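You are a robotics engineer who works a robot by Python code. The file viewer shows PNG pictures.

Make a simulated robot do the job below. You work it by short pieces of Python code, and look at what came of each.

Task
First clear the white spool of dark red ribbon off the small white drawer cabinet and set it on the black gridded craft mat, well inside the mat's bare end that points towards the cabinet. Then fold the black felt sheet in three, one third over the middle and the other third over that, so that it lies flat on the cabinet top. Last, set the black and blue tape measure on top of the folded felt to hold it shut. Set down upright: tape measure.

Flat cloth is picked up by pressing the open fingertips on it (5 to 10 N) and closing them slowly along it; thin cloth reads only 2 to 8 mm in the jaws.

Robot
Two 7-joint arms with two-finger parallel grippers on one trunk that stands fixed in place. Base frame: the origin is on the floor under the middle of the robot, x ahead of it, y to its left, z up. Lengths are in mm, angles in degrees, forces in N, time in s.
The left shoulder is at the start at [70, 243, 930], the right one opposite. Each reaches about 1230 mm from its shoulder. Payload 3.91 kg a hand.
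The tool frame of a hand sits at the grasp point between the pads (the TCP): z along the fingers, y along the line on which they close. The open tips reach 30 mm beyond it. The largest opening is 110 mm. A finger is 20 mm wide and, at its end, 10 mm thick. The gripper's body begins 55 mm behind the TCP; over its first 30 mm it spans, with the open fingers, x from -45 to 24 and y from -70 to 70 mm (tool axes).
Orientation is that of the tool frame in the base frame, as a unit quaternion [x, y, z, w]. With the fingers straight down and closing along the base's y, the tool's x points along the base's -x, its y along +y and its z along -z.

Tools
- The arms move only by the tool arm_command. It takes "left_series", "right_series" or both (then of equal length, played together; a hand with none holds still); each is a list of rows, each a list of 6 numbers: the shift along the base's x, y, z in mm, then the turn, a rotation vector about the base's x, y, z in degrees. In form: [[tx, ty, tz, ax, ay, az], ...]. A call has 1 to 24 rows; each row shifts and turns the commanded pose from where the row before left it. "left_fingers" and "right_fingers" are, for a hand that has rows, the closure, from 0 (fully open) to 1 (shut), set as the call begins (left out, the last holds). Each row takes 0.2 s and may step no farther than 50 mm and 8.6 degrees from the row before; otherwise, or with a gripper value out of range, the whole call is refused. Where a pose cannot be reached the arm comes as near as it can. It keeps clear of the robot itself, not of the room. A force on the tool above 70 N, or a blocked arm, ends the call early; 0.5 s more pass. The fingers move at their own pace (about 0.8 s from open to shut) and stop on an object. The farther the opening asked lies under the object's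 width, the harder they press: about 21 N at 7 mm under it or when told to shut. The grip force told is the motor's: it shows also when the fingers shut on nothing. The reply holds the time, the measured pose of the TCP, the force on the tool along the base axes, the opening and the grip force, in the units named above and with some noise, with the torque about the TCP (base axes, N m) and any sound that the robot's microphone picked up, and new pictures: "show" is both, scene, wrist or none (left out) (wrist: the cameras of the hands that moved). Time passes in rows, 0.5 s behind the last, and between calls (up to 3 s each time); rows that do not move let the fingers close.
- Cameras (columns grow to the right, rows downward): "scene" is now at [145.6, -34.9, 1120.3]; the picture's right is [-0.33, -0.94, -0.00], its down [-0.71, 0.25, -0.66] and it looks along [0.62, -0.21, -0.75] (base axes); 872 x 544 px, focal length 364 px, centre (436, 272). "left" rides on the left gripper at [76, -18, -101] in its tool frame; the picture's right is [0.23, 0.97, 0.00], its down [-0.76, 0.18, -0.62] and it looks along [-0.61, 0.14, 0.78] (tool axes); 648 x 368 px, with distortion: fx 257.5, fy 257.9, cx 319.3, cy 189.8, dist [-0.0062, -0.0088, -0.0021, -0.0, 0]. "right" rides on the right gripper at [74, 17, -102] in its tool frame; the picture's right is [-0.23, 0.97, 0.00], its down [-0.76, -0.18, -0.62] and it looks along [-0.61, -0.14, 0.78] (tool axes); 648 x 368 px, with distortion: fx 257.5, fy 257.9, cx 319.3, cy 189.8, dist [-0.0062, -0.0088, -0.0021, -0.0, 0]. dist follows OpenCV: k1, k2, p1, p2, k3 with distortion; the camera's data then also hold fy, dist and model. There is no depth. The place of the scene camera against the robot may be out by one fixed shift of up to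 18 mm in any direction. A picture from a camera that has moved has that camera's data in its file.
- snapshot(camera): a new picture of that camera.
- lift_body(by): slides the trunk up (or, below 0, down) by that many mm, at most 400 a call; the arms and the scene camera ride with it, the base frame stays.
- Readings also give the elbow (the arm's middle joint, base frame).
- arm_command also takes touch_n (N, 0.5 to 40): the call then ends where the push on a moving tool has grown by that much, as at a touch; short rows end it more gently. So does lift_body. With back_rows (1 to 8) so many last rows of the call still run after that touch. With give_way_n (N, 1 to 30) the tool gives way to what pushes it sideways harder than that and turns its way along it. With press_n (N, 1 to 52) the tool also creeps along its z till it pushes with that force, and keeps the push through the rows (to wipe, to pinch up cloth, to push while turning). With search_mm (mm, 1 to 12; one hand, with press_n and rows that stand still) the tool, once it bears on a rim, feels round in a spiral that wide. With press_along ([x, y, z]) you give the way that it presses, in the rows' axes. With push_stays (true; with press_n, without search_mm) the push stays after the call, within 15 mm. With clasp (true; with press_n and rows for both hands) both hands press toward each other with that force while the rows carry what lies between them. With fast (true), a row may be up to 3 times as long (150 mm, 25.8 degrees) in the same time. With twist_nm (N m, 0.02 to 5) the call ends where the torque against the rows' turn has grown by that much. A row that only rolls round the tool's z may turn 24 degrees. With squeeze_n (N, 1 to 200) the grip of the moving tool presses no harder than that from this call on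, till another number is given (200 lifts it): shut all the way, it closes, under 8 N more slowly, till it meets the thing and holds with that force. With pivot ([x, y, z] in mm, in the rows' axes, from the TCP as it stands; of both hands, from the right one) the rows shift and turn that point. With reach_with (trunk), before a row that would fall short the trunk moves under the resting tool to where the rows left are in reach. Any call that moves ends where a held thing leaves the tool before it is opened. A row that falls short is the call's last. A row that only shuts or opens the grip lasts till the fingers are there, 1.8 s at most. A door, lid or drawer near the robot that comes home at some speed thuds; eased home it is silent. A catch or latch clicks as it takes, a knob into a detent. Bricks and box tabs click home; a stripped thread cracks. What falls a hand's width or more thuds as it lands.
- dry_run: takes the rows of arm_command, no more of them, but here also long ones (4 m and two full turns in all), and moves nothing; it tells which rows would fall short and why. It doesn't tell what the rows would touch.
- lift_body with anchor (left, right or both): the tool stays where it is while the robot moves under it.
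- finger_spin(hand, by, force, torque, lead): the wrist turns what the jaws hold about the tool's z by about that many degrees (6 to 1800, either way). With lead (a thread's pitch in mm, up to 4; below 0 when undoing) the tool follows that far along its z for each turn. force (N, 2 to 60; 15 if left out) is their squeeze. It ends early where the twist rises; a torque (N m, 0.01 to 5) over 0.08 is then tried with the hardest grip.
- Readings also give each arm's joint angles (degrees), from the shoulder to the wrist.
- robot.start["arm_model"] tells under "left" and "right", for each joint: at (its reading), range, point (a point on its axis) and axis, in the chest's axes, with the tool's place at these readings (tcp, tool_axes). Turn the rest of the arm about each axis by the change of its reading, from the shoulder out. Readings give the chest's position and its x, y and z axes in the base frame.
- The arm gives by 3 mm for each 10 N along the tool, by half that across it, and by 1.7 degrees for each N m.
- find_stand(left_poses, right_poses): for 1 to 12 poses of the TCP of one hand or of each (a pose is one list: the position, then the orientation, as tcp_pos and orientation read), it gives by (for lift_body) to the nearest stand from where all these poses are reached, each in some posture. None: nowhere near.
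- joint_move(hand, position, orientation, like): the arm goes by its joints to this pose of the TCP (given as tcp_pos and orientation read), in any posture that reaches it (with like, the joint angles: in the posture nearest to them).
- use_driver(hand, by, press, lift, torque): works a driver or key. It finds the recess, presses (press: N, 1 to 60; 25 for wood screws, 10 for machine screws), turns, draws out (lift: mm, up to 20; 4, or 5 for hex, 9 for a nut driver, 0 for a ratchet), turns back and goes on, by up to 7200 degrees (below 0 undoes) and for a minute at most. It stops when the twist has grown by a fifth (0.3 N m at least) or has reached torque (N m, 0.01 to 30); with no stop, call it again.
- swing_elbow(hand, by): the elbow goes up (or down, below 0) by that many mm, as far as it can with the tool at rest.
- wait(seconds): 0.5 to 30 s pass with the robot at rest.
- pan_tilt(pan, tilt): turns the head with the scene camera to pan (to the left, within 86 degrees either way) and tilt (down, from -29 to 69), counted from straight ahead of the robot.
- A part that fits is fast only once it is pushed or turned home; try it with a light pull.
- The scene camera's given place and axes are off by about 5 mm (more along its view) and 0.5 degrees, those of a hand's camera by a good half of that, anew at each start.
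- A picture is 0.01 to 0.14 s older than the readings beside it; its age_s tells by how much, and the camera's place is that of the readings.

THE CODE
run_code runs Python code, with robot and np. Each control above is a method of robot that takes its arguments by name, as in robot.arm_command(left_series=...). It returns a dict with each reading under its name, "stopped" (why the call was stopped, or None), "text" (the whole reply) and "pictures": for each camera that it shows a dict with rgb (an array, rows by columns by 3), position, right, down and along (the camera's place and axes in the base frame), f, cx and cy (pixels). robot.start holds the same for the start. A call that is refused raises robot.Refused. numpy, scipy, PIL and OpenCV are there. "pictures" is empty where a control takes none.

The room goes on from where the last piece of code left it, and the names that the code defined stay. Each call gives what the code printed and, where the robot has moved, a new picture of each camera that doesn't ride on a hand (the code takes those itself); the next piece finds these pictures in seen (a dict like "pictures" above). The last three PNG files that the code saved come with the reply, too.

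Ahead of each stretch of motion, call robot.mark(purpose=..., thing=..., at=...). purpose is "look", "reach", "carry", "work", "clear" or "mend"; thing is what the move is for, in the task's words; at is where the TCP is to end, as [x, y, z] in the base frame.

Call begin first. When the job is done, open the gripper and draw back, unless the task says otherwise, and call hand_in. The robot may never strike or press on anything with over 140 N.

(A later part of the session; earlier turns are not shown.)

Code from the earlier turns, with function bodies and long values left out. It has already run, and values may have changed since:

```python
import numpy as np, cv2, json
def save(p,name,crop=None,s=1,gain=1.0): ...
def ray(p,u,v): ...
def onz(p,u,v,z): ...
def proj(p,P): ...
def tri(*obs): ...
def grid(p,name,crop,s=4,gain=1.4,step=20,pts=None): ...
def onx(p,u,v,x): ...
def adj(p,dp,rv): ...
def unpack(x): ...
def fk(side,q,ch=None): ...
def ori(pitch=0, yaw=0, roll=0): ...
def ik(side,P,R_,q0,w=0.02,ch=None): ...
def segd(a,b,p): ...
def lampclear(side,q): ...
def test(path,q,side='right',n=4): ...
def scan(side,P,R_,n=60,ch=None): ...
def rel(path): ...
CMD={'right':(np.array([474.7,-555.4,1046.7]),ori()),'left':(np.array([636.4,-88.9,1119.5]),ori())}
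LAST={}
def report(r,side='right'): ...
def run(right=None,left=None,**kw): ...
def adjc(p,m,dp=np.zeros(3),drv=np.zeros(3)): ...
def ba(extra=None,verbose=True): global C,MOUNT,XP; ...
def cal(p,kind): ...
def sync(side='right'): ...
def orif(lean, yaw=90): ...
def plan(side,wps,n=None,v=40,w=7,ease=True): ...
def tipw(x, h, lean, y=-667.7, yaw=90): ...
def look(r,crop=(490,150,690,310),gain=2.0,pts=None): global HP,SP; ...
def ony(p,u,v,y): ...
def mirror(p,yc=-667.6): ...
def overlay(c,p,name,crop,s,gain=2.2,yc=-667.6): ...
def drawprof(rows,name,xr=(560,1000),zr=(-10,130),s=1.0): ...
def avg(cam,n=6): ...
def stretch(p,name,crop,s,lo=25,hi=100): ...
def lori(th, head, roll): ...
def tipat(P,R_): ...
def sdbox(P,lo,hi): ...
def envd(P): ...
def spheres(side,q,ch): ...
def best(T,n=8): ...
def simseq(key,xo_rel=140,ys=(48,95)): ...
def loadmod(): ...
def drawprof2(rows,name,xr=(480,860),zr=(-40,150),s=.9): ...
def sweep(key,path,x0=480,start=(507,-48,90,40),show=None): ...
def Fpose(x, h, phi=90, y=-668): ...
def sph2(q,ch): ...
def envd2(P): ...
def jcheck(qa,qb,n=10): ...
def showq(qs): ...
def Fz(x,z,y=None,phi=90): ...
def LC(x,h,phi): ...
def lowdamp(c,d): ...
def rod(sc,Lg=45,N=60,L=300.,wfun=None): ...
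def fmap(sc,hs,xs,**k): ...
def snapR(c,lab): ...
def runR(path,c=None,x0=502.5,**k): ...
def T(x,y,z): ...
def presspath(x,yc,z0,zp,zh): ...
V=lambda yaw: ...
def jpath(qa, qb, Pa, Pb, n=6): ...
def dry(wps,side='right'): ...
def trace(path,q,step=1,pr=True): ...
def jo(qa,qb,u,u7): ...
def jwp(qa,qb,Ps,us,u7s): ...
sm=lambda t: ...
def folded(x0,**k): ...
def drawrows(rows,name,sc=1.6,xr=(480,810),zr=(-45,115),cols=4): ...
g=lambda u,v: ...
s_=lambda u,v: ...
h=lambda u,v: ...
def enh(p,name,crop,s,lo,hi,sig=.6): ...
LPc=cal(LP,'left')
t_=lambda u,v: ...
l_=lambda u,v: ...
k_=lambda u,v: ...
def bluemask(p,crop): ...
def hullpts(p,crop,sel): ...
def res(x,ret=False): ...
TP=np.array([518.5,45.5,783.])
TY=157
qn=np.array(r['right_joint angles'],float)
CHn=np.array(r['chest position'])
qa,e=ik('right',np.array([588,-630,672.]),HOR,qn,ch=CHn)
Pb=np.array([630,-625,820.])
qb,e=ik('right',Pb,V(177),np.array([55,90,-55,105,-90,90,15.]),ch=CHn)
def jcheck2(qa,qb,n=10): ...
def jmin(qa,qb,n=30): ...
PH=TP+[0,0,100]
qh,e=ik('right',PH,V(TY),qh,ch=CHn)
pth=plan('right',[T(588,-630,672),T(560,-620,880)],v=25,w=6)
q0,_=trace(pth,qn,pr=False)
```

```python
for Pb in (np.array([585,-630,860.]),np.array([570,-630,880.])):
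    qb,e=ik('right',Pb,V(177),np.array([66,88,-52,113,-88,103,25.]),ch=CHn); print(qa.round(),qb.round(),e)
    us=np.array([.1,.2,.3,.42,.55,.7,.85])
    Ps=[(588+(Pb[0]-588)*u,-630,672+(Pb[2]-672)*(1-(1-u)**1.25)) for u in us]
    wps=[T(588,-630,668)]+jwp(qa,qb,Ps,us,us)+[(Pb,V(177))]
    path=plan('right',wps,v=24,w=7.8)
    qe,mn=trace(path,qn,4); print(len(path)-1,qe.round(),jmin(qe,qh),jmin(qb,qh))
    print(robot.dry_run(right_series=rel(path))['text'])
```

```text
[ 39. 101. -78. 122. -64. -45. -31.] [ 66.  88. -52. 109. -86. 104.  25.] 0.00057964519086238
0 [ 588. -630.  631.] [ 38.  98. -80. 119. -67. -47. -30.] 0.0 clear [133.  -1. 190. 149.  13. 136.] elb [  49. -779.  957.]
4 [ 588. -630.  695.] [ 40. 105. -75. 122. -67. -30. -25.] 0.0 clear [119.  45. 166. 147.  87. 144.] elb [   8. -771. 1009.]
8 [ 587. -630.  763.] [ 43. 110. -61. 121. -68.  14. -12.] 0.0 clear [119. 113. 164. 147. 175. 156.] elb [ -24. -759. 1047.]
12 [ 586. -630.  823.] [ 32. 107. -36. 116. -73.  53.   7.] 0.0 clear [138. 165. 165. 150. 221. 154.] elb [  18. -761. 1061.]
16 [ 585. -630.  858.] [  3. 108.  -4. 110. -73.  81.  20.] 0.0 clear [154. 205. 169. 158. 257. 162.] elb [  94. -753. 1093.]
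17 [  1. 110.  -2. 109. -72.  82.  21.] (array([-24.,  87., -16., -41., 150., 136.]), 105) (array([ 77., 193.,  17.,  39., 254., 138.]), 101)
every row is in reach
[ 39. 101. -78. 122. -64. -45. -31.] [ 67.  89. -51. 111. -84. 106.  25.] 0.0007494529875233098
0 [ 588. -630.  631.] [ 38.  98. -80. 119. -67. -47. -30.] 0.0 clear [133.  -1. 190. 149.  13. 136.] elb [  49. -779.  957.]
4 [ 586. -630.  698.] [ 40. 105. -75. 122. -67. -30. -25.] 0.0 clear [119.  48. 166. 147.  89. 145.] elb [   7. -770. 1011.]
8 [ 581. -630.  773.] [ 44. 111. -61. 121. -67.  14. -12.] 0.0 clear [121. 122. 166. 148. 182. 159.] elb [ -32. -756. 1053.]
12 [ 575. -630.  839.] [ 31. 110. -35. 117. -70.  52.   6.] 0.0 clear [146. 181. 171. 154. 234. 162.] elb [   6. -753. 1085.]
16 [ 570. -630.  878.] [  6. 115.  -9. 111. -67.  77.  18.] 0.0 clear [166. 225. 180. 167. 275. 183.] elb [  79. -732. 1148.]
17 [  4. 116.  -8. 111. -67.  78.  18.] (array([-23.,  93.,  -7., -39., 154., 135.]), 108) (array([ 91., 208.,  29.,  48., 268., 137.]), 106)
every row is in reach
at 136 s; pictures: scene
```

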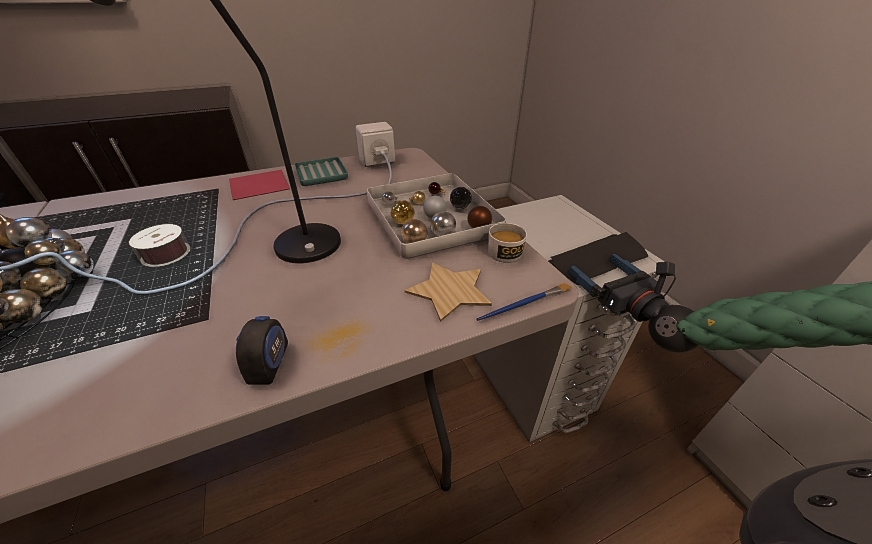

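```python
robot.mark(purpose='clear',thing='black felt sheet',at=[570,-630,880])
r=run(path,show='wrist')
SP=avg('scene',24); HP=avg('right',10)
stretch(SP,'a.png',(535,225,655,290),10,lo=5,hi=60)
grid(HP,'r.png',(0,0,648,368),2,step=40,gain=1.8)
```

```text
right t 140.4 stop None tcp [568.9, -630.3, 881.1] cmd [ 570. -630.  880.] rot err [ 0.3 -0.  -0.1] F [-0.4, 1.2, -0.9] gap 109.9 grip 0.1 
  q [1.5, 127.8, -14.6, 111.6, -56.5, 66.9, 12.1] elbow [97.5, -676.8, 1251.0] chest [5.2, 0.8, 922.6]
   right joints allow a turn about the tool's z of [170.0, -190.0]
at 140 s; pictures: scene, a.png, r.png
```

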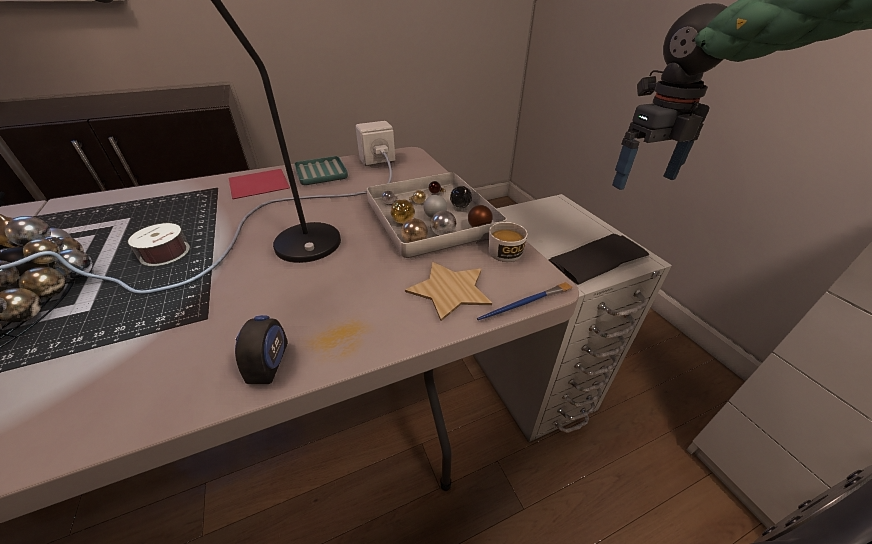

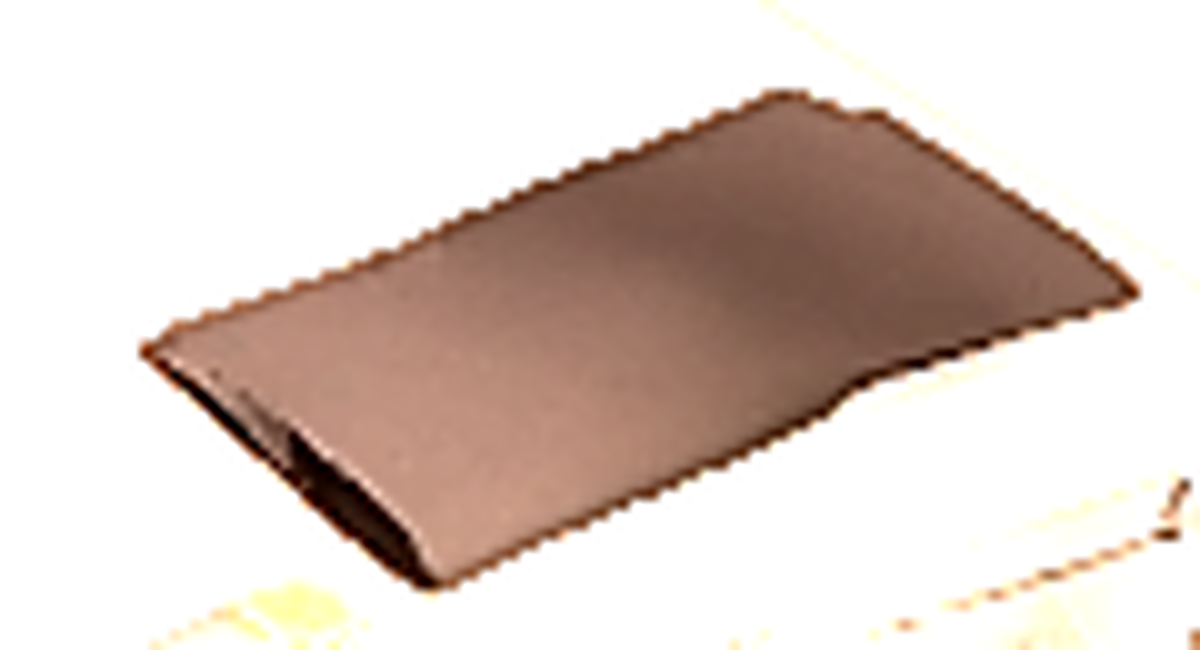

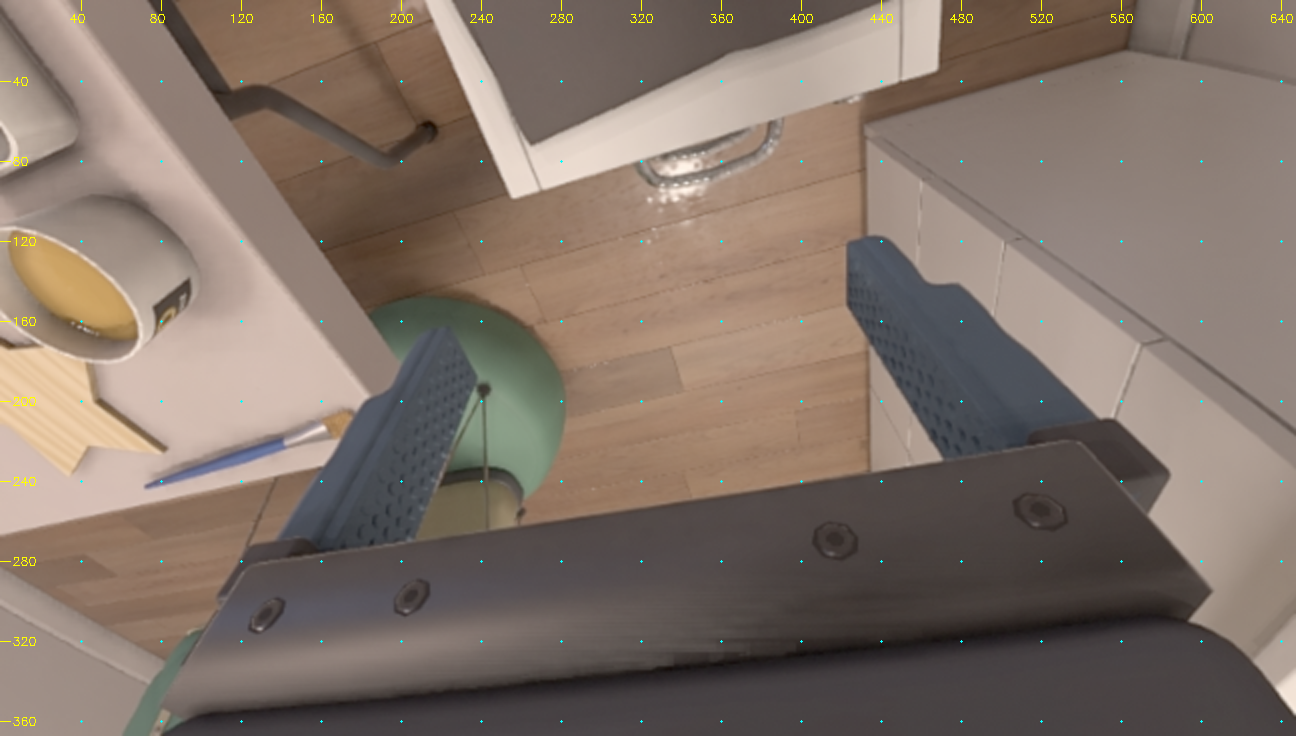

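```python
for n_,u,v,z in [('farL',140,350,622),('farR',785,90,626),('flapR',880,113,629),('nearR',1138,293,622),('kink',840,400,622),('nearL',432,590,621)]:
    print(n_,onz(SP,*s_(u,v),z).round(1))
for u,v in [(265.5,72),(300,55),(340,38),(365,26),(400,15),(435,5),(236,2)]: print('H',onz(HP,u,v,622).round(1))
print('cab',onz(HP,256,98,617.5).round(1),onz(HP,469,35,617.5).round(1))
for u,v in [(290,430),(350,480),(400,525),(425,570),(330,520)]: print('side',ony(SP,*s_(u,v),-556).round(1))
qn=np.array(r['right_joint angles'],float); CHn=np.array(r['chest position'])
PH=TP+[0,0,85]
path=plan('right',[((560,-500,892),V(175)),((535,-250,900),V(167)),((521,-30,890),V(159)),(PH,V(TY))],v=42,w=6)
qe,mn=trace(path+[(TP,V(TY))],qn,2); print(len(path)-1)
print(robot.dry_run(right_series=rel(path+[(TP,V(TY))]))['text'])
```

```text
farL [ 681.4 -557.3  622. ]
farR [ 705.1 -779.4  626. ]
flapR [ 683.9 -789.3  629. ]
nearR [ 605.6 -795.8  622. ]
kink [ 601.3 -696.   622. ]
nearL [ 584.9 -562.3  621. ]
H [ 576.1 -561.3  622. ]
H [ 582.5 -611.   622. ]
H [ 586.8 -663.6  622. ]
H [ 590.7 -694.8  622. ]
H [ 590.3 -735.7  622. ]
H [ 589.2 -775.   622. ]
H [ 654.1 -558.9  622. ]
cab [ 547.4 -533.6  617.5] [ 546.1 -816.3  617.5]
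side [ 629.8 -556.   635.2]
side [ 609.6 -556.   635.6]
side [ 593.1 -556.   635.2]
side [ 583.2 -556.   630.1]
side [ 611.7 -556.   622.6]
0 [ 570. -630.  880.] [  0. 128. -14. 111. -57.  67.  12.] 0.0 clear [167. 228. 181. 167. 278. 247.] elb [ 103. -672. 1247.]
2 [ 567. -587.  885.] [ -1. 130. -12. 114. -56.  66.  16.] 0.0 clear [142. 233. 149. 133. 283. 262.] elb [ 108. -660. 1262.]
4 [ 561. -508.  892.] [ -3. 133.  -6. 120. -54.  63.  25.] 0.0 clear [120. 240. 111.  86. 292. 293.] elb [ 123. -634. 1290.]
6 [ 553. -429.  895.] [ -6. 138.  -0. 125. -51.  59.  34.] 0.0 clear [123. 247. 110.  77. 315. 335.] elb [ 145. -599. 1320.]
8 [ 545. -350.  898.] [ -9. 144.   6. 129. -47.  55.  42.] 0.0 clear [126. 274. 116.  90. 353. 386.] elb [ 171. -556. 1350.]
10 [ 537. -271.  900.] [-12. 147.  15. 131. -45.  54.  53.] 0.0 clear [128. 317. 121.  98. 402. 420.] elb [ 203. -524. 1364.]
12 [ 531. -192.  899.] [-19. 147.  29. 132. -48.  56.  68.] 0.0 clear [127. 371. 135. 139. 459. 421.] elb [ 253. -518. 1349.]
14 [ 525. -113.  896.] [-30. 147.  44. 131. -52.  60.  85.] 0.0 clear [124. 432. 158. 200. 520. 418.] elb [ 325. -511. 1315.]
16 [521. -34. 890.] [-48. 147.  66. 128. -61.  71. 104.] 0.0 clear [118. 496. 188. 269. 584. 420.] elb [ 430. -504. 1227.]
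18 [519.  32. 873.] [-66. 147.  83. 128. -71.  77. 115.] 24.4 clear [ 97. 440. 212. 267. 497. 441.] elb [ 503. -502. 1112.]
20 [518.  46. 783.] [-66. 147.  72. 131. -78.  64. 116.] 44.2 clear [  9. 427. 153. 231. 490. 440.] elb [ 505. -503. 1105.]
19
right hand would fall short: row 17, 18, 19, 20 (row 17: joint 1, 2 at its end (1 is at the shoulder); short by 11.0 mm and 0.0 degrees; another posture of the arm reaches the last pose; with reach_with the robot looks for a place from which the rows are in reach)
at 140 s; pictures: scene
```

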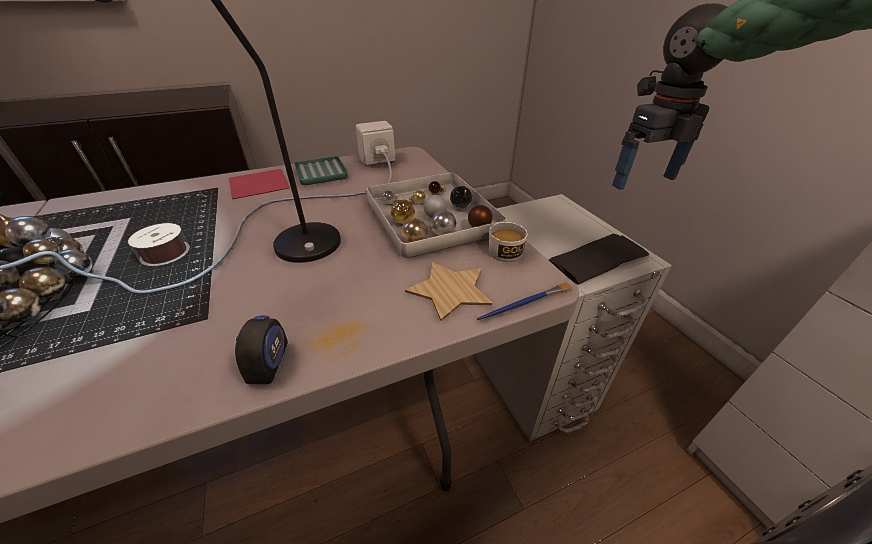

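```python
def jstat(qa,qb,n=24):
    D=[];L=[];Z=[];X=[];E=[]
    for u in np.linspace(0,1,n+1):
        q=qa*(1-u)+qb*u; t,A,P,R_=sph2(q,CHn); D.append((envd2(P)-R_).min(1)); L.append(lampclear('right',q)); Z.append(t); E.append(np.degrees(np.arccos(-A[2,2])))
    Z=np.array(Z); return 'clear',np.min(D,0).round(),'lamp',round(min(L)),'zmin',round(Z[:,2].min()),'xmax',round(Z[:,0].max()),'tilt',round(max(E))
for P_ in [(518,45,880),(518,45,960),(500,0,1000),(470,-100,980),(500,-250,930),(520,-330,920)]:
    for q0 in ([90,30,-75,125,-80,100,120],[112,27,-95,124,-70,84,118],[140,10,-125,125,-45,55,100],[60,80,-40,130,-80,100,70]):
        q,e=ik('right',np.array(P_,float),V(TY if P_[1]>-150 else 167),np.array(q0,float),ch=CHn)
        if e<1: print(P_,q.round(),fk('right',q,CHn)[2][3].round(),*jstat(qn,q))
```

```text
code123:4: RuntimeWarning: invalid value encountered in arccos
  q=qa*(1-u)+qb*u; t,A,P,R_=sph2(q,CHn); D.append((envd2(P)-R_).min(1)); L.append(lampclear('right',q)); Z.append(t); E.append(np.degrees(np.arccos(-A[2,2])))
Traceback (most recent call last):
  File "code123", line 9, in <module>
    if e<1: print(P_,q.round(),fk('right',q,CHn)[2][3].round(),*jstat(qn,q))
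                                                                ~~~~~^^^^^^
  File "code123", line 5, in jstat
    Z=np.array(Z); return 'clear',np.min(D,0).round(),'lamp',round(min(L)),'zmin',round(Z[:,2].min()),'xmax',round(Z[:,0].max()),'tilt',round(max(E))
                                                                                                                                        ~~~~~^^^^^^^^
ValueError: cannot convert float NaN to integer
at 140 s; pictures: none, as the robot has not moved
```

```python
def jstat(qa,qb,n=24):
    D=[];L=[];Z=[];E=[]
    for u in np.linspace(0,1,n+1):
        q=qa*(1-u)+qb*u; t,A,P,R_=sph2(q,CHn); D.append((envd2(P)-R_).min(1)); L.append(lampclear('right',q)); Z.append(t); E.append(np.degrees(np.arccos(np.clip(-A[2,2],-1,1))))
    Z=np.array(Z); return 'clear',np.min(D,0).round(),'lamp',round(min(L)),'zmin',round(Z[:,2].min()),'xmax',round(Z[:,0].max()),'tilt',round(max(E))
for P_ in [(518,45,880),(518,45,960),(500,0,1000),(470,-100,980),(500,-250,930),(520,-330,920)]:
    for q0 in ([90,30,-75,125,-80,100,120],[112,27,-95,124,-70,84,118],[140,10,-125,125,-45,55,100],[60,80,-40,130,-80,100,70]):
        q,e=ik('right',np.array(P_,float),V(TY if P_[1]>-150 else 167),np.array(q0,float),ch=CHn)
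        if e<1: print(P_,q.round(),fk('right',q,CHn)[2][3].round(),*jstat(qn,q))
```

```text
(518, 45, 880) [ 93.  26. -75. 125. -78. 102. 123.] [ 570. -440.  960.] clear [-31.  70. -27. -45. 132. 136.] lamp 119 zmin 735 xmax 607 tilt 32
(518, 45, 880) [113.  27. -94. 125. -70.  84. 118.] [ 529. -454. 1111.] clear [-30.  74.  -4. -24. 137. 136.] lamp 114 zmin 750 xmax 620 tilt 38
(518, 45, 880) [ 144.   16. -127.  125.  -47.   54.  100.] [ 394. -358. 1340.] clear [-33.  80.  -1. -37. 142. 136.] lamp 109 zmin 763 xmax 638 tilt 53
(518, 45, 880) [ 83.  22. -65. 125. -82. 112. 125.] [ 580. -413.  877.] clear [-34.  64. -31. -39. 127. 136.] lamp 120 zmin 724 xmax 599 tilt 30
(518, 45, 960) [ 98.  25. -71. 121. -71. 105. 123.] [ 567. -433. 1009.] clear [-13.  99.   5. -20. 157. 136.] lamp 112 zmin 772 xmax 620 tilt 34
(518, 45, 960) [117.  28. -90. 121. -63.  88. 116.] [ 512. -456. 1147.] clear [  0. 104.   8. -32. 162. 136.] lamp 111 zmin 783 xmax 630 tilt 39
(518, 45, 960) [ 148.   19. -122.  121.  -42.   63.   96.] [ 363. -385. 1354.] clear [ -3. 104.  19. -33. 161. 136.] lamp 108 zmin 789 xmax 643 tilt 52
(518, 45, 960) [ 91.  22. -63. 121. -74. 112. 125.] [ 582. -410.  951.] clear [-16.  96.   8. -26. 154. 136.] lamp 112 zmin 765 xmax 616 tilt 33
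(500, 0, 1000) [101.  29. -68. 123. -66. 107. 123.] [ 546. -472. 1030.] clear [ 19. 126.  35.  -0. 181. 136.] lamp 143 zmin 800 xmax 601 tilt 34
(500, 0, 1000) [119.  33. -88. 123. -59.  91. 115.] [ 481. -499. 1159.] clear [ 27. 129.  38.  -3. 183. 136.] lamp 145 zmin 807 xmax 611 tilt 39
(500, 0, 1000) [ 152.   25. -122.  123.  -41.   67.   94.] [ 325. -439. 1357.] clear [ 16. 120.  41. -16. 175. 135.] lamp 138 zmin 805 xmax 626 tilt 51
(500, 0, 1000) [ 95.  27. -62. 123. -68. 112. 125.] [ 562. -453.  987.] clear [ 15. 124.  34.  -1. 179. 136.] lamp 143 zmin 796 xmax 598 tilt 33
(470, -100, 980) [ 99.  42. -65. 132. -63. 107. 119.] [ 487. -572. 1006.] clear [ 40. 152.  82.  31. 200. 136.] lamp 217 zmin 818 xmax 564 tilt 31
(470, -100, 980) [120.  45. -88. 132. -59.  93. 111.] [ 422. -596. 1126.] clear [ 39. 148.  78.  37. 196. 136.] lamp 216 zmin 820 xmax 564 tilt 35
(470, -100, 980) [ 156.   36. -128.  132.  -44.   68.   92.] [ 274. -532. 1329.] clear [ 17. 124.  65.  -4. 178. 135.] lamp 197 zmin 807 xmax 585 tilt 47
(470, -100, 980) [ 92.  39. -58. 132. -65. 113. 122.] [ 508. -554.  962.] clear [ 38. 151.  83.  26. 199. 136.] lamp 218 zmin 815 xmax 564 tilt 30
(500, -250, 930) [ 92.  62. -64. 134. -70. 109.  89.] [ 355. -698.  949.] clear [ 59. 167. 118.  48. 208. 136.] lamp 274 zmin 823 xmax 564 tilt 22
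(500, -250, 930) [116.  64. -91. 134. -67.  98.  85.] [ 313. -708. 1040.] clear [ 46. 153. 111.  42. 194. 135.] lamp 274 zmin 814 xmax 564 tilt 26
(500, -250, 930) [ 158.   53. -141.  134.  -57.   74.   72.] [ 226. -653. 1235.] clear [ -4. 102.  57.  13. 154. 135.] lamp 254 zmin 780 xmax 564 tilt 38
(500, -250, 930) [ 81.  58. -52. 134. -71. 115.  92.] [ 379. -682.  898.] clear [ 61. 169. 120.  48. 211. 136.] lamp 274 zmin 824 xmax 564 tilt 21
(520, -330, 920) [ 91.  71. -66. 131. -72. 108.  77.] [ 281. -737.  943.] clear [ 77. 177. 122.  57. 215. 136.] lamp 309 zmin 830 xmax 564 tilt 18
(520, -330, 920) [115.  72. -93. 131. -70. 100.  74.] [ 253. -741. 1008.] clear [ 69. 160. 116.  50. 197. 135.] lamp 309 zmin 815 xmax 564 tilt 22
(520, -330, 920) [ 161.   61. -147.  131.  -62.   80.   65.] [ 190. -701. 1179.] clear [ -2.  98.  66.   9. 143. 135.] lamp 295 zmin 770 xmax 564 tilt 34
(520, -330, 920) [ 76.  67. -48. 131. -74. 115.  79.] [ 305. -725.  890.] clear [ 79. 182. 124.  59. 222. 136.] lamp 309 zmin 835 xmax 564 tilt 16
at 140 s; pictures: none, as the robot has not moved
```

```python
for P_ in [(480,-280,965),(470,-330,950),(450,-250,970),(500,-380,940),(480,-200,1000)]:
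    for q0 in ([95,62,-64,134,-70,109,89],[110,64,-80,134,-67,100,85],[122,64,-95,134,-67,98,85]):
        q,e=ik('right',np.array(P_,float),V(167),np.array(q0,float),ch=CHn)
        if e<1:
            sv=CMD['right']; CMD['right']=(np.array(P_,float),V(167))
            pth=plan('right',[((510,-40,915),V(160)),(PH,V(TY)),(TP,V(TY))],v=30,w=6); CMD['right']=sv
            qe,mn=trace(pth,q,pr=False)
            print(P_,q.round(),*jstat(qn,q),'-> end',qe.round(),fk('right',qe,CHn)[2][3].round())
```

```text
(480, -280, 965) [ 95.  65. -63. 134. -65. 111.  87.] clear [ 92. 193. 138.  80. 231. 136.] lamp 307 zmin 848 xmax 564 tilt 22 -> end [ 89.  27. -83. 127. -87.  96. 123.] [ 568. -450.  919.]
(480, -280, 965) [111.  67. -80. 134. -63. 104.  84.] clear [ 85. 186. 135.  77. 223. 135.] lamp 307 zmin 842 xmax 564 tilt 24 -> end [101.  27. -95. 127. -82.  85. 122.] [ 558. -452. 1015.]
(480, -280, 965) [123.  68. -94. 134. -62. 100.  82.] clear [ 76. 177. 131.  73. 214. 135.] lamp 307 zmin 835 xmax 564 tilt 26 -> end [ 111.   26. -104.  127.  -78.   75.  120.] [ 543. -440. 1091.]
(470, -330, 950) [ 94.  73. -63. 135. -66. 110.  80.] clear [104. 205. 156.  96. 241. 136.] lamp 346 zmin 854 xmax 564 tilt 19 -> end [ 89.  27. -83. 127. -87.  96. 123.] [ 568. -450.  920.]
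(470, -330, 950) [110.  74. -80. 135. -65. 106.  78.] clear [ 98. 198. 153.  93. 232. 135.] lamp 346 zmin 846 xmax 564 tilt 21 -> end [101.  27. -94. 127. -82.  85. 122.] [ 559. -452. 1013.]
(470, -330, 950) [123.  74. -95. 135. -64. 102.  76.] clear [ 89. 188. 149.  87. 222. 135.] lamp 346 zmin 838 xmax 564 tilt 23 -> end [ 110.   26. -104.  127.  -78.   76.  120.] [ 543. -441. 1090.]
(450, -250, 970) [ 97.  63. -63. 137. -61. 110.  94.] clear [ 86. 194. 142.  84. 233. 136.] lamp 317 zmin 850 xmax 564 tilt 24 -> end [ 89.  27. -83. 127. -87.  96. 123.] [ 568. -450.  921.]
(450, -250, 970) [112.  65. -79. 137. -60. 103.  90.] clear [ 80. 189. 140.  83. 227. 135.] lamp 316 zmin 845 xmax 564 tilt 26 -> end [101.  27. -95. 127. -82.  84. 122.] [ 558. -452. 1017.]
(450, -250, 970) [124.  65. -93. 137. -59.  98.  87.] clear [ 73. 181. 137.  79. 219. 135.] lamp 315 zmin 840 xmax 564 tilt 28 -> end [ 111.   26. -104.  127.  -78.   75.  120.] [ 542. -440. 1093.]
(500, -380, 940) [ 92.  77. -64. 131. -70. 110.  71.] clear [104. 204. 148.  93. 240. 136.] lamp 359 zmin 853 xmax 564 tilt 16 -> end [ 89.  27. -83. 127. -87.  96. 123.] [ 568. -450.  920.]
(500, -380, 940) [108.  78. -82. 131. -69. 107.  70.] clear [ 98. 195. 145.  88. 229. 135.] lamp 359 zmin 843 xmax 564 tilt 18 -> end [101.  27. -94. 127. -82.  85. 122.] [ 559. -452. 1012.]
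(500, -380, 940) [121.  78. -96. 131. -69. 104.  69.] clear [ 91. 184. 141.  82. 218. 135.] lamp 359 zmin 833 xmax 564 tilt 21 -> end [ 110.   26. -104.  127.  -78.   76.  120.] [ 543. -441. 1089.]
(480, -200, 1000) [100.  54. -64. 132. -61. 110.  98.] clear [ 80. 181. 116.  69. 224. 136.] lamp 267 zmin 844 xmax 564 tilt 27 -> end [ 89.  27. -83. 127. -86.  95. 123.] [ 568. -450.  923.]
(480, -200, 1000) [114.  57. -80. 132. -59. 103.  93.] clear [ 76. 176. 114.  69. 219. 136.] lamp 267 zmin 841 xmax 564 tilt 29 -> end [101.  27. -95. 127. -82.  84. 122.] [ 558. -451. 1019.]
(480, -200, 1000) [125.  57. -92. 132. -58.  97.  90.] clear [ 69. 169. 110.  67. 212. 135.] lamp 265 zmin 837 xmax 564 tilt 31 -> end [ 111.   26. -104.  127.  -78.   75.  120.] [ 542. -440. 1094.]
at 140 s; pictures: none, as the robot has not moved
```

```python
Pm=np.array([460,-280,965.]); qm,e=ik('right',Pm,V(167),np.array([116,68,-85,136,-61,102,85.]),ch=CHn); print(qm.round(),*jstat(qn,qm))
robot.mark(purpose='reach',thing='black and blue tape measure',at=[float(x) for x in TP])
r=robot.joint_move(hand='right',position=Pm.tolist(),orientation=V(167).as_quat().tolist(),like=qm.tolist())
LAST['r']=r; CMD['right']=(Pm,V(167)); report(r)
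qn=np.array(r['right_joint angles'],float); CHn=np.array(r['chest position'])
path=plan('right',[((485,-130,945),V(163)),((513,10,900),V(158)),(TP+[0,0,80],V(TY))],v=40,w=6)
qe,mn=trace(path+[(TP,V(TY))],qn,2); print(len(path)-1)
print(robot.dry_run(right_series=rel(path+[(TP,V(TY))]))['text'])
```

```text
[116.  69. -85. 136. -62. 103.  84.] clear [ 84. 190. 143.  85. 226. 135.] lamp 324 zmin 844 xmax 564 tilt 25
right t 148.4 stop None tcp [459.9, -280.6, 966.2] cmd [ 460. -280.  965.] rot err [0.4 0.1 0.3] F [-0.8, -0.3, 0.3] gap 109.9 grip 0.1 
  q [111.7, 68.4, -79.6, 137.3, -61.6, 103.7, 86.0] elbow [283.9, -729.2, 1020.9] chest [4.5, 0.9, 927.4]
0 [ 460. -280.  965.] [111.  68. -80. 137. -62. 104.  85.] 0.0 clear [193. 379. 221. 192. 446. 187.] elb [ 283. -728. 1018.]
2 [ 467. -238.  962.] [111.  63. -81. 136. -63. 102.  91.] 0.0 clear [190. 398. 213. 196. 443. 212.] elb [ 325. -703. 1034.]
4 [ 479. -163.  951.] [111.  53. -83. 135. -64.  98. 100.] 0.0 clear [179. 408. 212. 215. 444. 271.] elb [ 397. -649. 1057.]
6 [493. -88. 936.] [110.  44. -84. 132. -66.  94. 108.] 0.0 clear [164. 407. 209. 251. 451. 348.] elb [ 459. -585. 1073.]
8 [508. -16. 913.] [109.  35. -87. 128. -69.  91. 115.] 0.0 clear [141. 405. 215. 253. 461. 429.] elb [ 509. -516. 1078.]
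10 [517.  37. 874.] [106.  28. -89. 125. -74.  88. 120.] 0.0 clear [102. 397. 232. 229. 462. 491.] elb [ 541. -463. 1067.]
12 [518.  46. 783.] [101.  27. -95. 127. -82.  84. 122.] 0.0 clear [ 11. 351. 180. 172. 419. 508.] elb [ 558. -451. 1018.]
11
every row is in reach
at 148 s; pictures: scene
```

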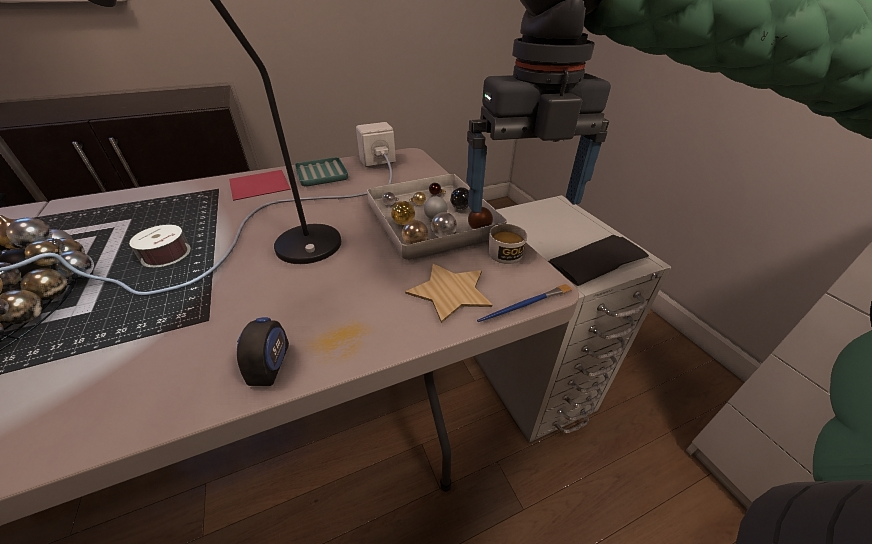

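```python
r=run(path,right_fingers=0.3,show='wrist')
HP=avg('right',6); SP=avg('scene',6)
a=np.radians(-23); ax=np.array([np.cos(a),np.sin(a),0]); n=np.array([-np.sin(a),np.cos(a),0]); c0=np.array([518.5,45.5,0])
pts=[c0+ax*i*33.5+n*j*16+[0,0,740] for i in(-1,1) for j in(-1,1)]+[(536.2,37.1,802.3)]
grid(HP,'r.png',(160,0,500,260),4,step=20,gain=1.5,pts=pts)
```

```text
right t 151.8 stop None tcp [516.9, 44.0, 865.8] cmd [518.5  45.5 863. ] rot err [ 0.1 -0.   0.2] F [-0.3, 0.5, -0.1] gap 76.8 grip 0.1 
  q [107.9, 27.4, -90.8, 126.0, -73.2, 86.6, 120.8] elbow [546.8, -458.0, 1077.6] chest [5.5, 2.9, 924.3]
   right joints allow a turn about the tool's z of [110.0, -290.0]
at 152 s; pictures: scene, r.png
```

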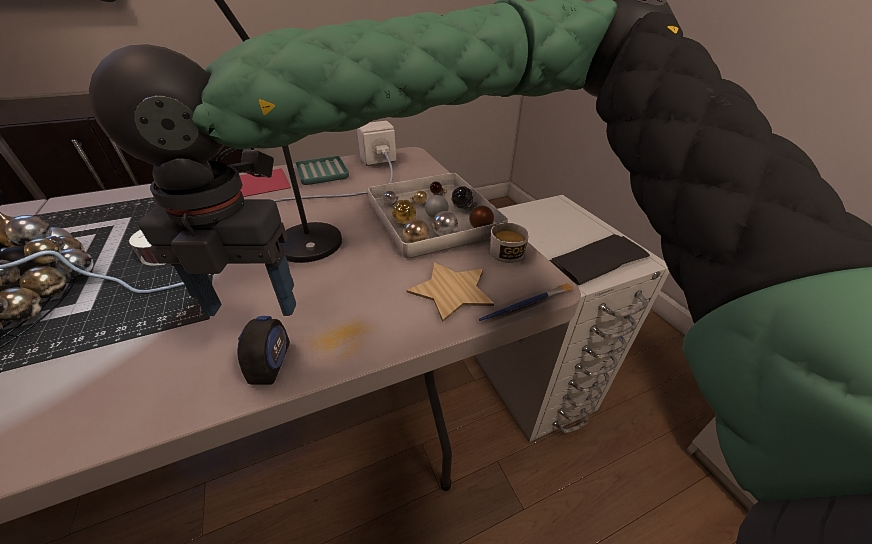

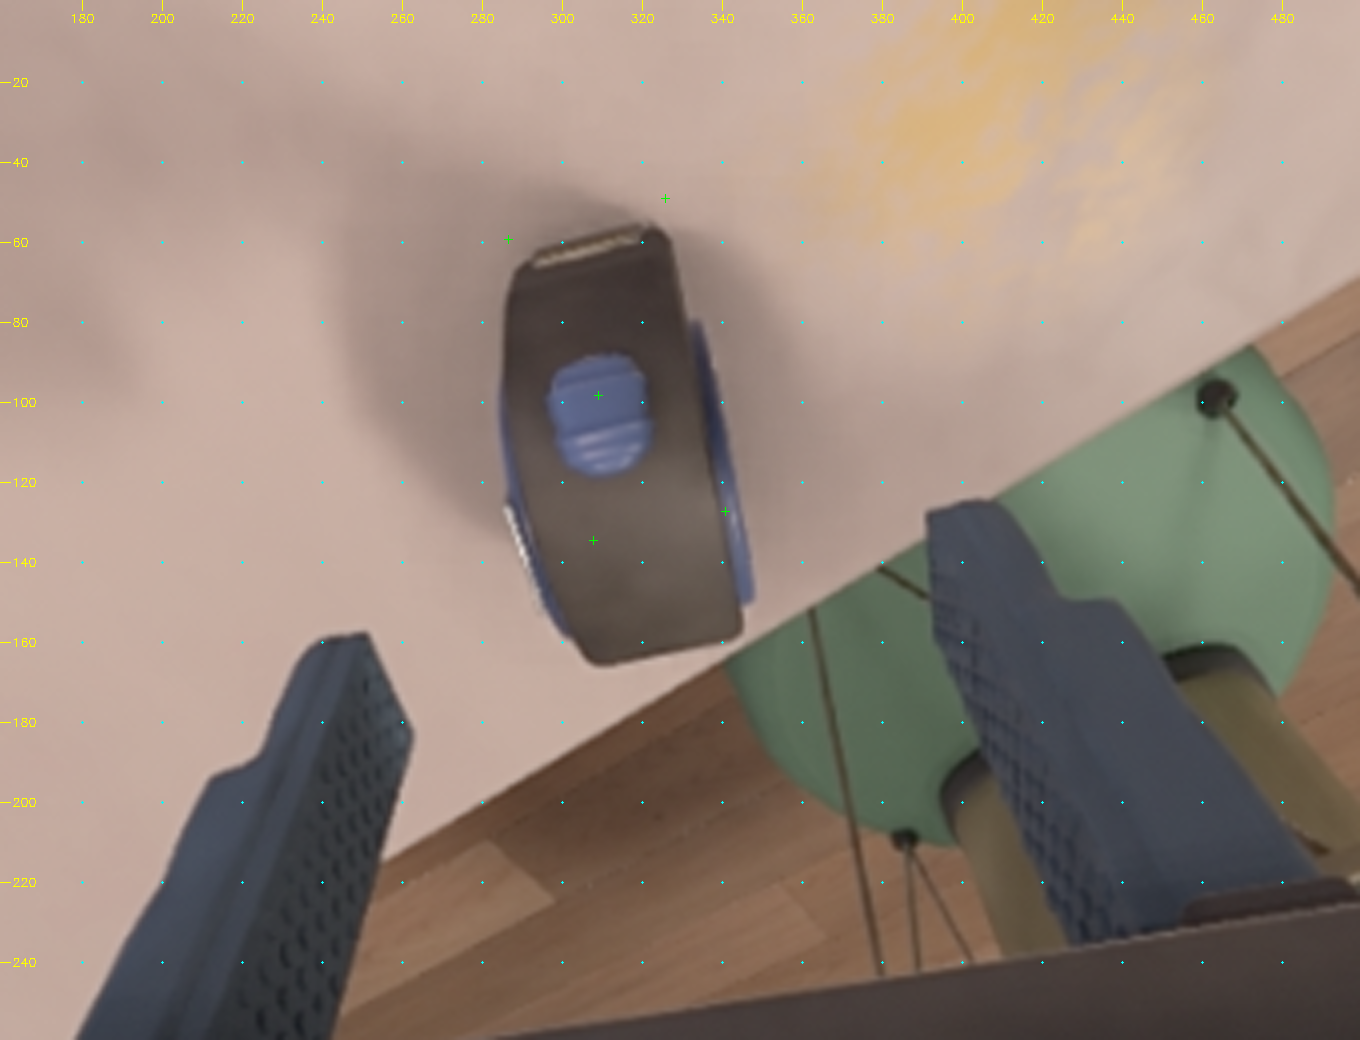

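```python
m_=lambda u,v:(160+u/4-.5,v/4-.5)
A1=onz(HP,*m_(518,268),743); A2=onz(HP,*m_(664,228),743); print(A1.round(1),A2.round(1),np.degrees(np.arctan2(*(A1-A2)[1::-1]))-90,np.linalg.norm(A1-A2))
print('button',tri((HP,*m_(600,412)),(LPc,*l_(165,515))),onz(HP,*m_(600,412),802).round(1))
B1=onz(HP,*m_(590,667),795);B2=onz(HP,*m_(742,635),795); print('rear silhouette',B1.round(1),B2.round(1))
print('clip top',onz(HP,*m_(505,508),793).round(1),onz(HP,*m_(542,608),793).round(1))
for nm,P in (('A1',A1),('A2',A2),('B1',B1),('B2',B2),('clip1',onz(HP,*m_(505,508),793)),('clip2',onz(HP,*m_(542,608),793)),('discR',onz(HP,*m_(755,598),795)),('discR2',onz(HP,*m_(700,322),755))):
    print(nm,round((P-c0)@ax,1),round((P-c0)@n,1))
print(robot.wait.__doc__ if False else '')
s=robot.snapshot(camera='right'); print({k:s[k] for k in s if k.startswith('right_tcp')})
```

```text
[550.8  48.4 743. ] [539.5  20.6 743. ] -22.079372963371597 29.98660656292684
button (array([535.1,  38.3, 804.2]), [0.7, 0.7]) [533.8  38.5 802. ]
rear silhouette [493.1  72.4 795. ] [481.7  44.2 795. ]
clip top [527.8  64.9 793. ] [508.1  72.5 793. ]
A1 28.6 15.3
A2 29.1 -14.7
B1 -33.9 14.8
B2 -33.4 -15.5
clip1 0.9 21.5
clip2 -20.1 20.8
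discR -26.0 -19.2
discR2 13.6 -18.3

{}
at 152 s; pictures: none, as the robot has not moved
```

```python
TP=c0-4*ax+1*n+[0,0,783]; TY=157.8
sync()
path=plan('right',[(TP+[0,0,45],V(TY)),(TP,V(TY))],v=20)
r=run(path)
r=run([CMD['right']]*5,right_fingers=1.0,squeeze_n=20,show='wrist')
HP=avg('right',3); SP=avg('scene',4)
grid(HP,'r.png',(0,0,648,368),2,step=40,gain=1.5)
grid(SP,'a.png',(180,260,340,400),6,gain=1.8)
```

```text
right t 153.6 stop None tcp [516.9, 49.7, 780.6] cmd [515.2  48.  783. ] rot err [ 0.   0.1 -0.2] F [-0.4, 0.0, 0.0] gap 76.8 grip 0.0 
  q [102.3, 26.3, -95.7, 127.4, -81.6, 83.1, 122.3] elbow [558.5, -448.1, 1026.9] chest [5.7, 3.0, 924.3]
   right joints allow a turn about the tool's z of [50.0, -290.0]
right t 155.4 stop None tcp [517.4, 49.4, 780.8] cmd [515.2  48.  783. ] rot err [-0.1  0.2 -0.2] F [0.6, -0.3, 0.6] gap 31.8 grip 20.4 
  q [102.9, 26.3, -96.1, 127.3, -81.1, 82.7, 122.1] elbow [560.5, -446.2, 1033.4] chest [6.0, 2.6, 922.3]
   left_mean force [-0.06, -0.08, 0.16]
   right_mean force [0.18, -0.25, -0.26]
   right joints allow a turn about the tool's z of [50.0, -290.0]
at 155 s; pictures: scene, r.png, a.png
```

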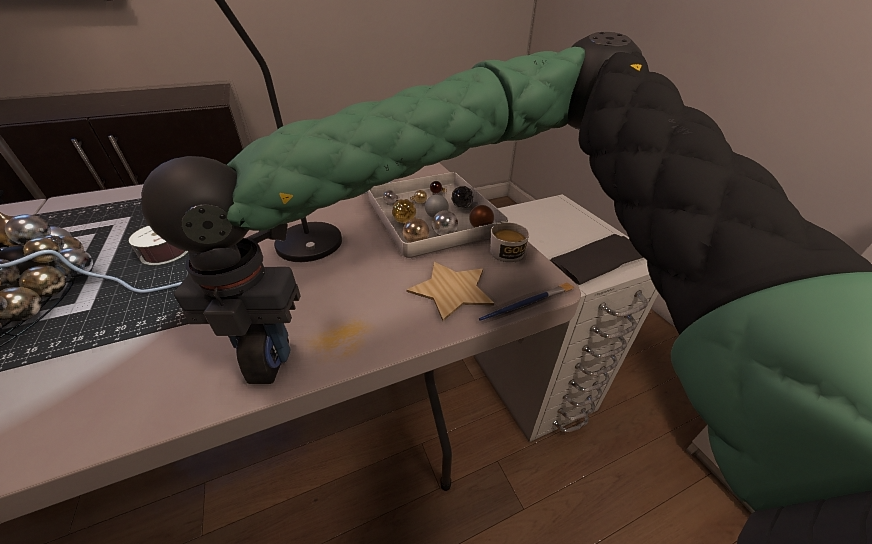

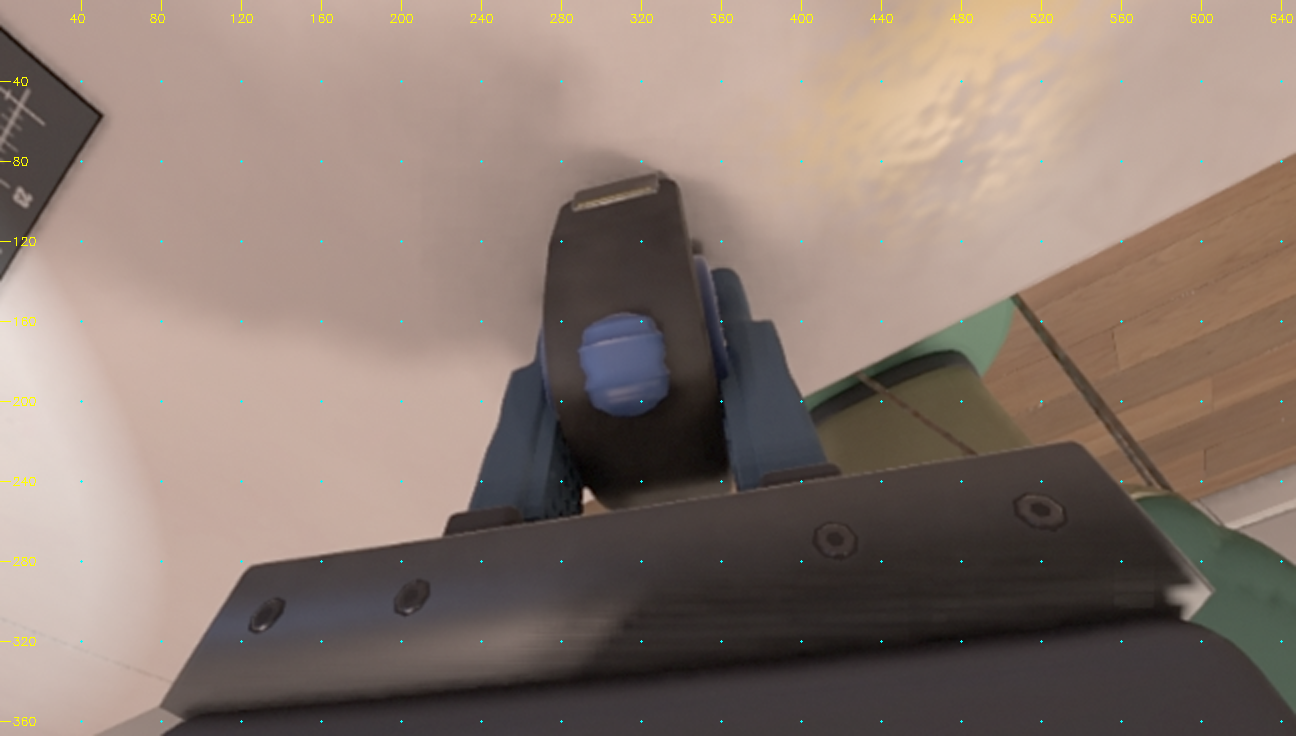

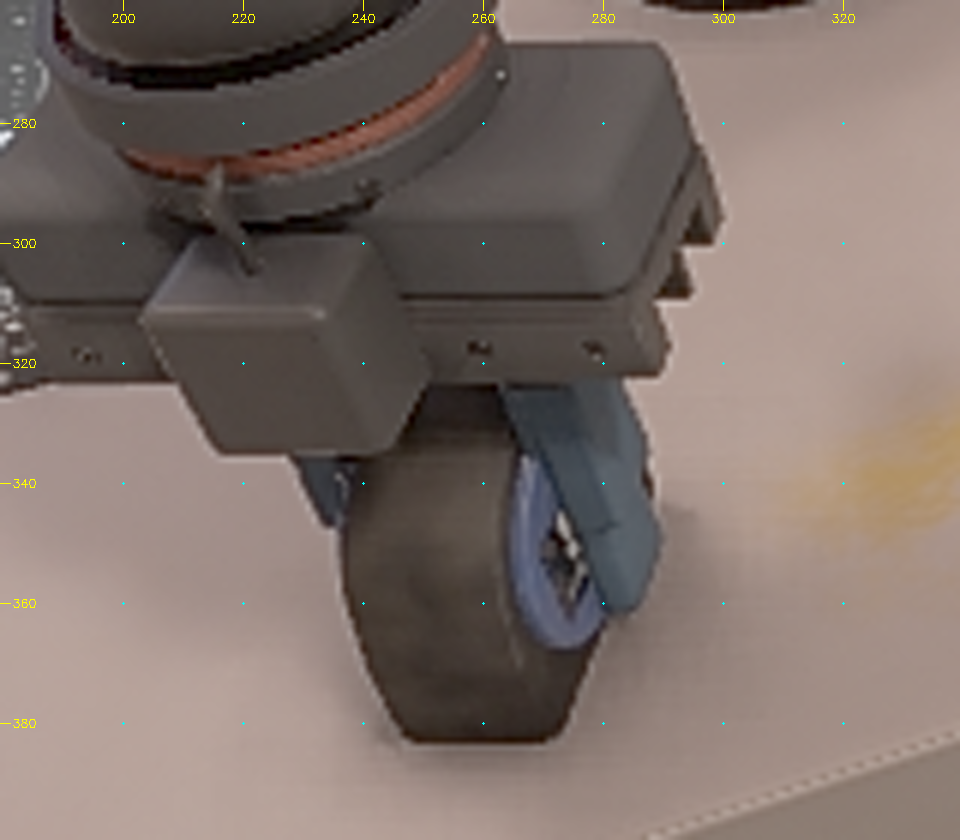

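```python
sync(); qn=np.array(r['right_joint angles'],float); CHn=np.array(r['chest position'])
P0=CMD['right'][0]
PL=np.array([640,-674,665.5])
wps=[(P0+[0,0,35],V(TY)),((518,10,862),V(160)),((522,-150,880),V(166)),((545,-380,880),V(175)),((595,-570,855),V(182)),((632,-660,790),V(184.5)),(PL+[0,0,50],V(184.5))]
path=plan('right',wps,n=24,v=44,w=6)
rows=np.array(rel(path)); print(np.linalg.norm(rows[:,:3],axis=1).round())
qe,mn=trace(path,qn,2)
print(robot.dry_run(right_series=rel(path))['text'])
```

```text
[14. 30. 39. 40. 40. 40. 40. 40. 40. 40. 40. 40. 40. 40. 40. 40. 40. 40.
 40. 40. 40. 40. 30. 14.]
0 [517.  49. 781.] [103.  27. -96. 127. -81.  83. 121.] 0.0 clear [  9. 362. 184. 180. 430. 512.] elb [ 558. -446. 1028.]
2 [517.  48. 825.] [105.  27. -94. 126. -77.  85. 120.] 0.0 clear [ 53. 384. 214. 208. 451. 506.] elb [ 551. -450. 1052.]
4 [518. -15. 868.] [108.  35. -91. 129. -73.  88. 112.] 0.0 clear [ 96. 390. 193. 231. 446. 432.] elb [ 513. -515. 1063.]
6 [520. -94. 878.] [108.  45. -90. 132. -72.  91. 103.] 0.0 clear [106. 384. 158. 210. 427. 343.] elb [ 460. -590. 1050.]
8 [ 523. -174.  880.] [108.  55. -90. 133. -72.  94.  92.] 0.0 clear [108. 373. 142. 143. 416. 264.] elb [ 396. -656. 1028.]
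10 [ 529. -253.  880.] [108.  64. -90. 133. -73.  96.  80.] 0.0 clear [108. 314. 120.  91. 400. 209.] elb [ 327. -706. 1005.]
12 [ 538. -333.  880.] [107.  72. -90. 131. -75.  99.  67.] 0.0 clear [108. 265. 115.  73. 348. 175.] elb [ 261. -740.  983.]
14 [ 550. -411.  879.] [107.  79. -90. 127. -77. 101.  53.] 0.0 clear [107. 234. 107.  63. 307. 156.] elb [ 206. -759.  965.]
16 [ 569. -489.  871.] [106.  83. -91. 121. -80. 102.  40.] 0.0 clear [ 99. 219.  91.  59. 276. 147.] elb [ 169. -768.  951.]
18 [ 593. -564.  857.] [105.  85. -92. 114. -83. 101.  28.] 0.0 clear [105. 205. 111.  96. 258. 143.] elb [ 150. -772.  943.]
20 [ 619. -631.  824.] [103.  86. -94. 106. -86.  99.  17.] 0.0 clear [137. 172. 158. 151. 233. 142.] elb [ 145. -773.  938.]
22 [ 637. -669.  759.] [ 99.  86. -97. 102. -89.  92.  12.] 0.0 clear [160. 107. 192. 190. 176. 142.] elb [ 147. -773.  931.]
24 [ 640. -674.  716.] [ 97.  85. -99. 101. -90.  88.  11.] 0.0 clear [165.  63. 195. 194. 140. 143.] elb [ 150. -772.  927.]
every row is in reach
at 155 s; pictures: scene
```

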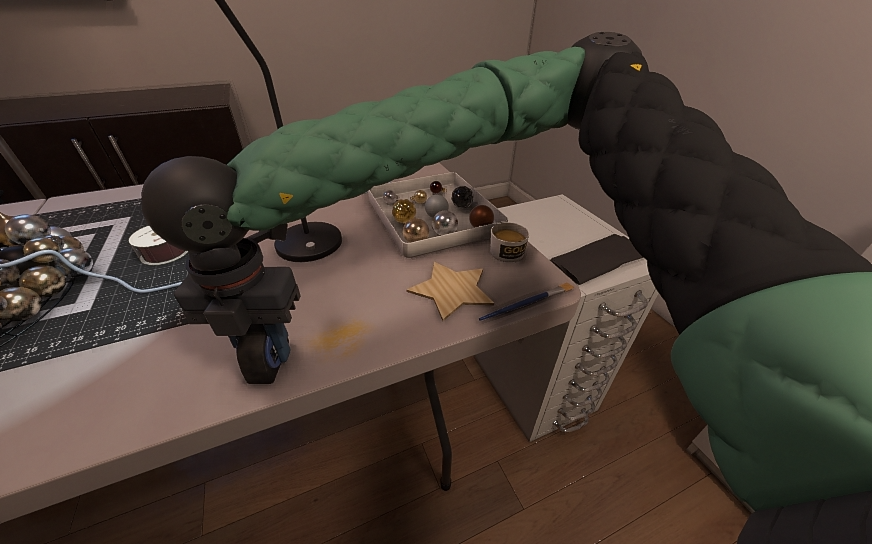

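```python
robot.mark(purpose='carry',thing='black and blue tape measure',at=[float(x) for x in PL])
r=run(path,show='wrist')
HP=avg('right',8); SP=avg('scene',16)
grid(HP,'r.png',(0,0,648,368),2,step=40,gain=1.8)
grid(SP,'a.png',(510,160,710,320),6,gain=2.0)
```

```text
right t 157.9 stop stopped in row 11 (right hand): the held thing left the tool; the commanded pose is now the measured one tcp [528.4, -207.8, 878.7] cmd [ 528.4 -207.8  878.7] rot err [0. 0. 0.] F [0.1, 0.0, 0.6] gap 0.1 grip 16.5 
  q [106.6, 58.4, -89.3, 134.3, -73.6, 94.2, 88.4] elbow [368.4, -682.6, 1022.5] chest [6.8, 2.2, 932.3]
   right joints allow a turn about the tool's z of [80.0, -260.0]
   stopped in row 11 (right hand) the held thing left the tool; the commanded pose is now the measured one
at 158 s; pictures: scene, r.png, a.png
```

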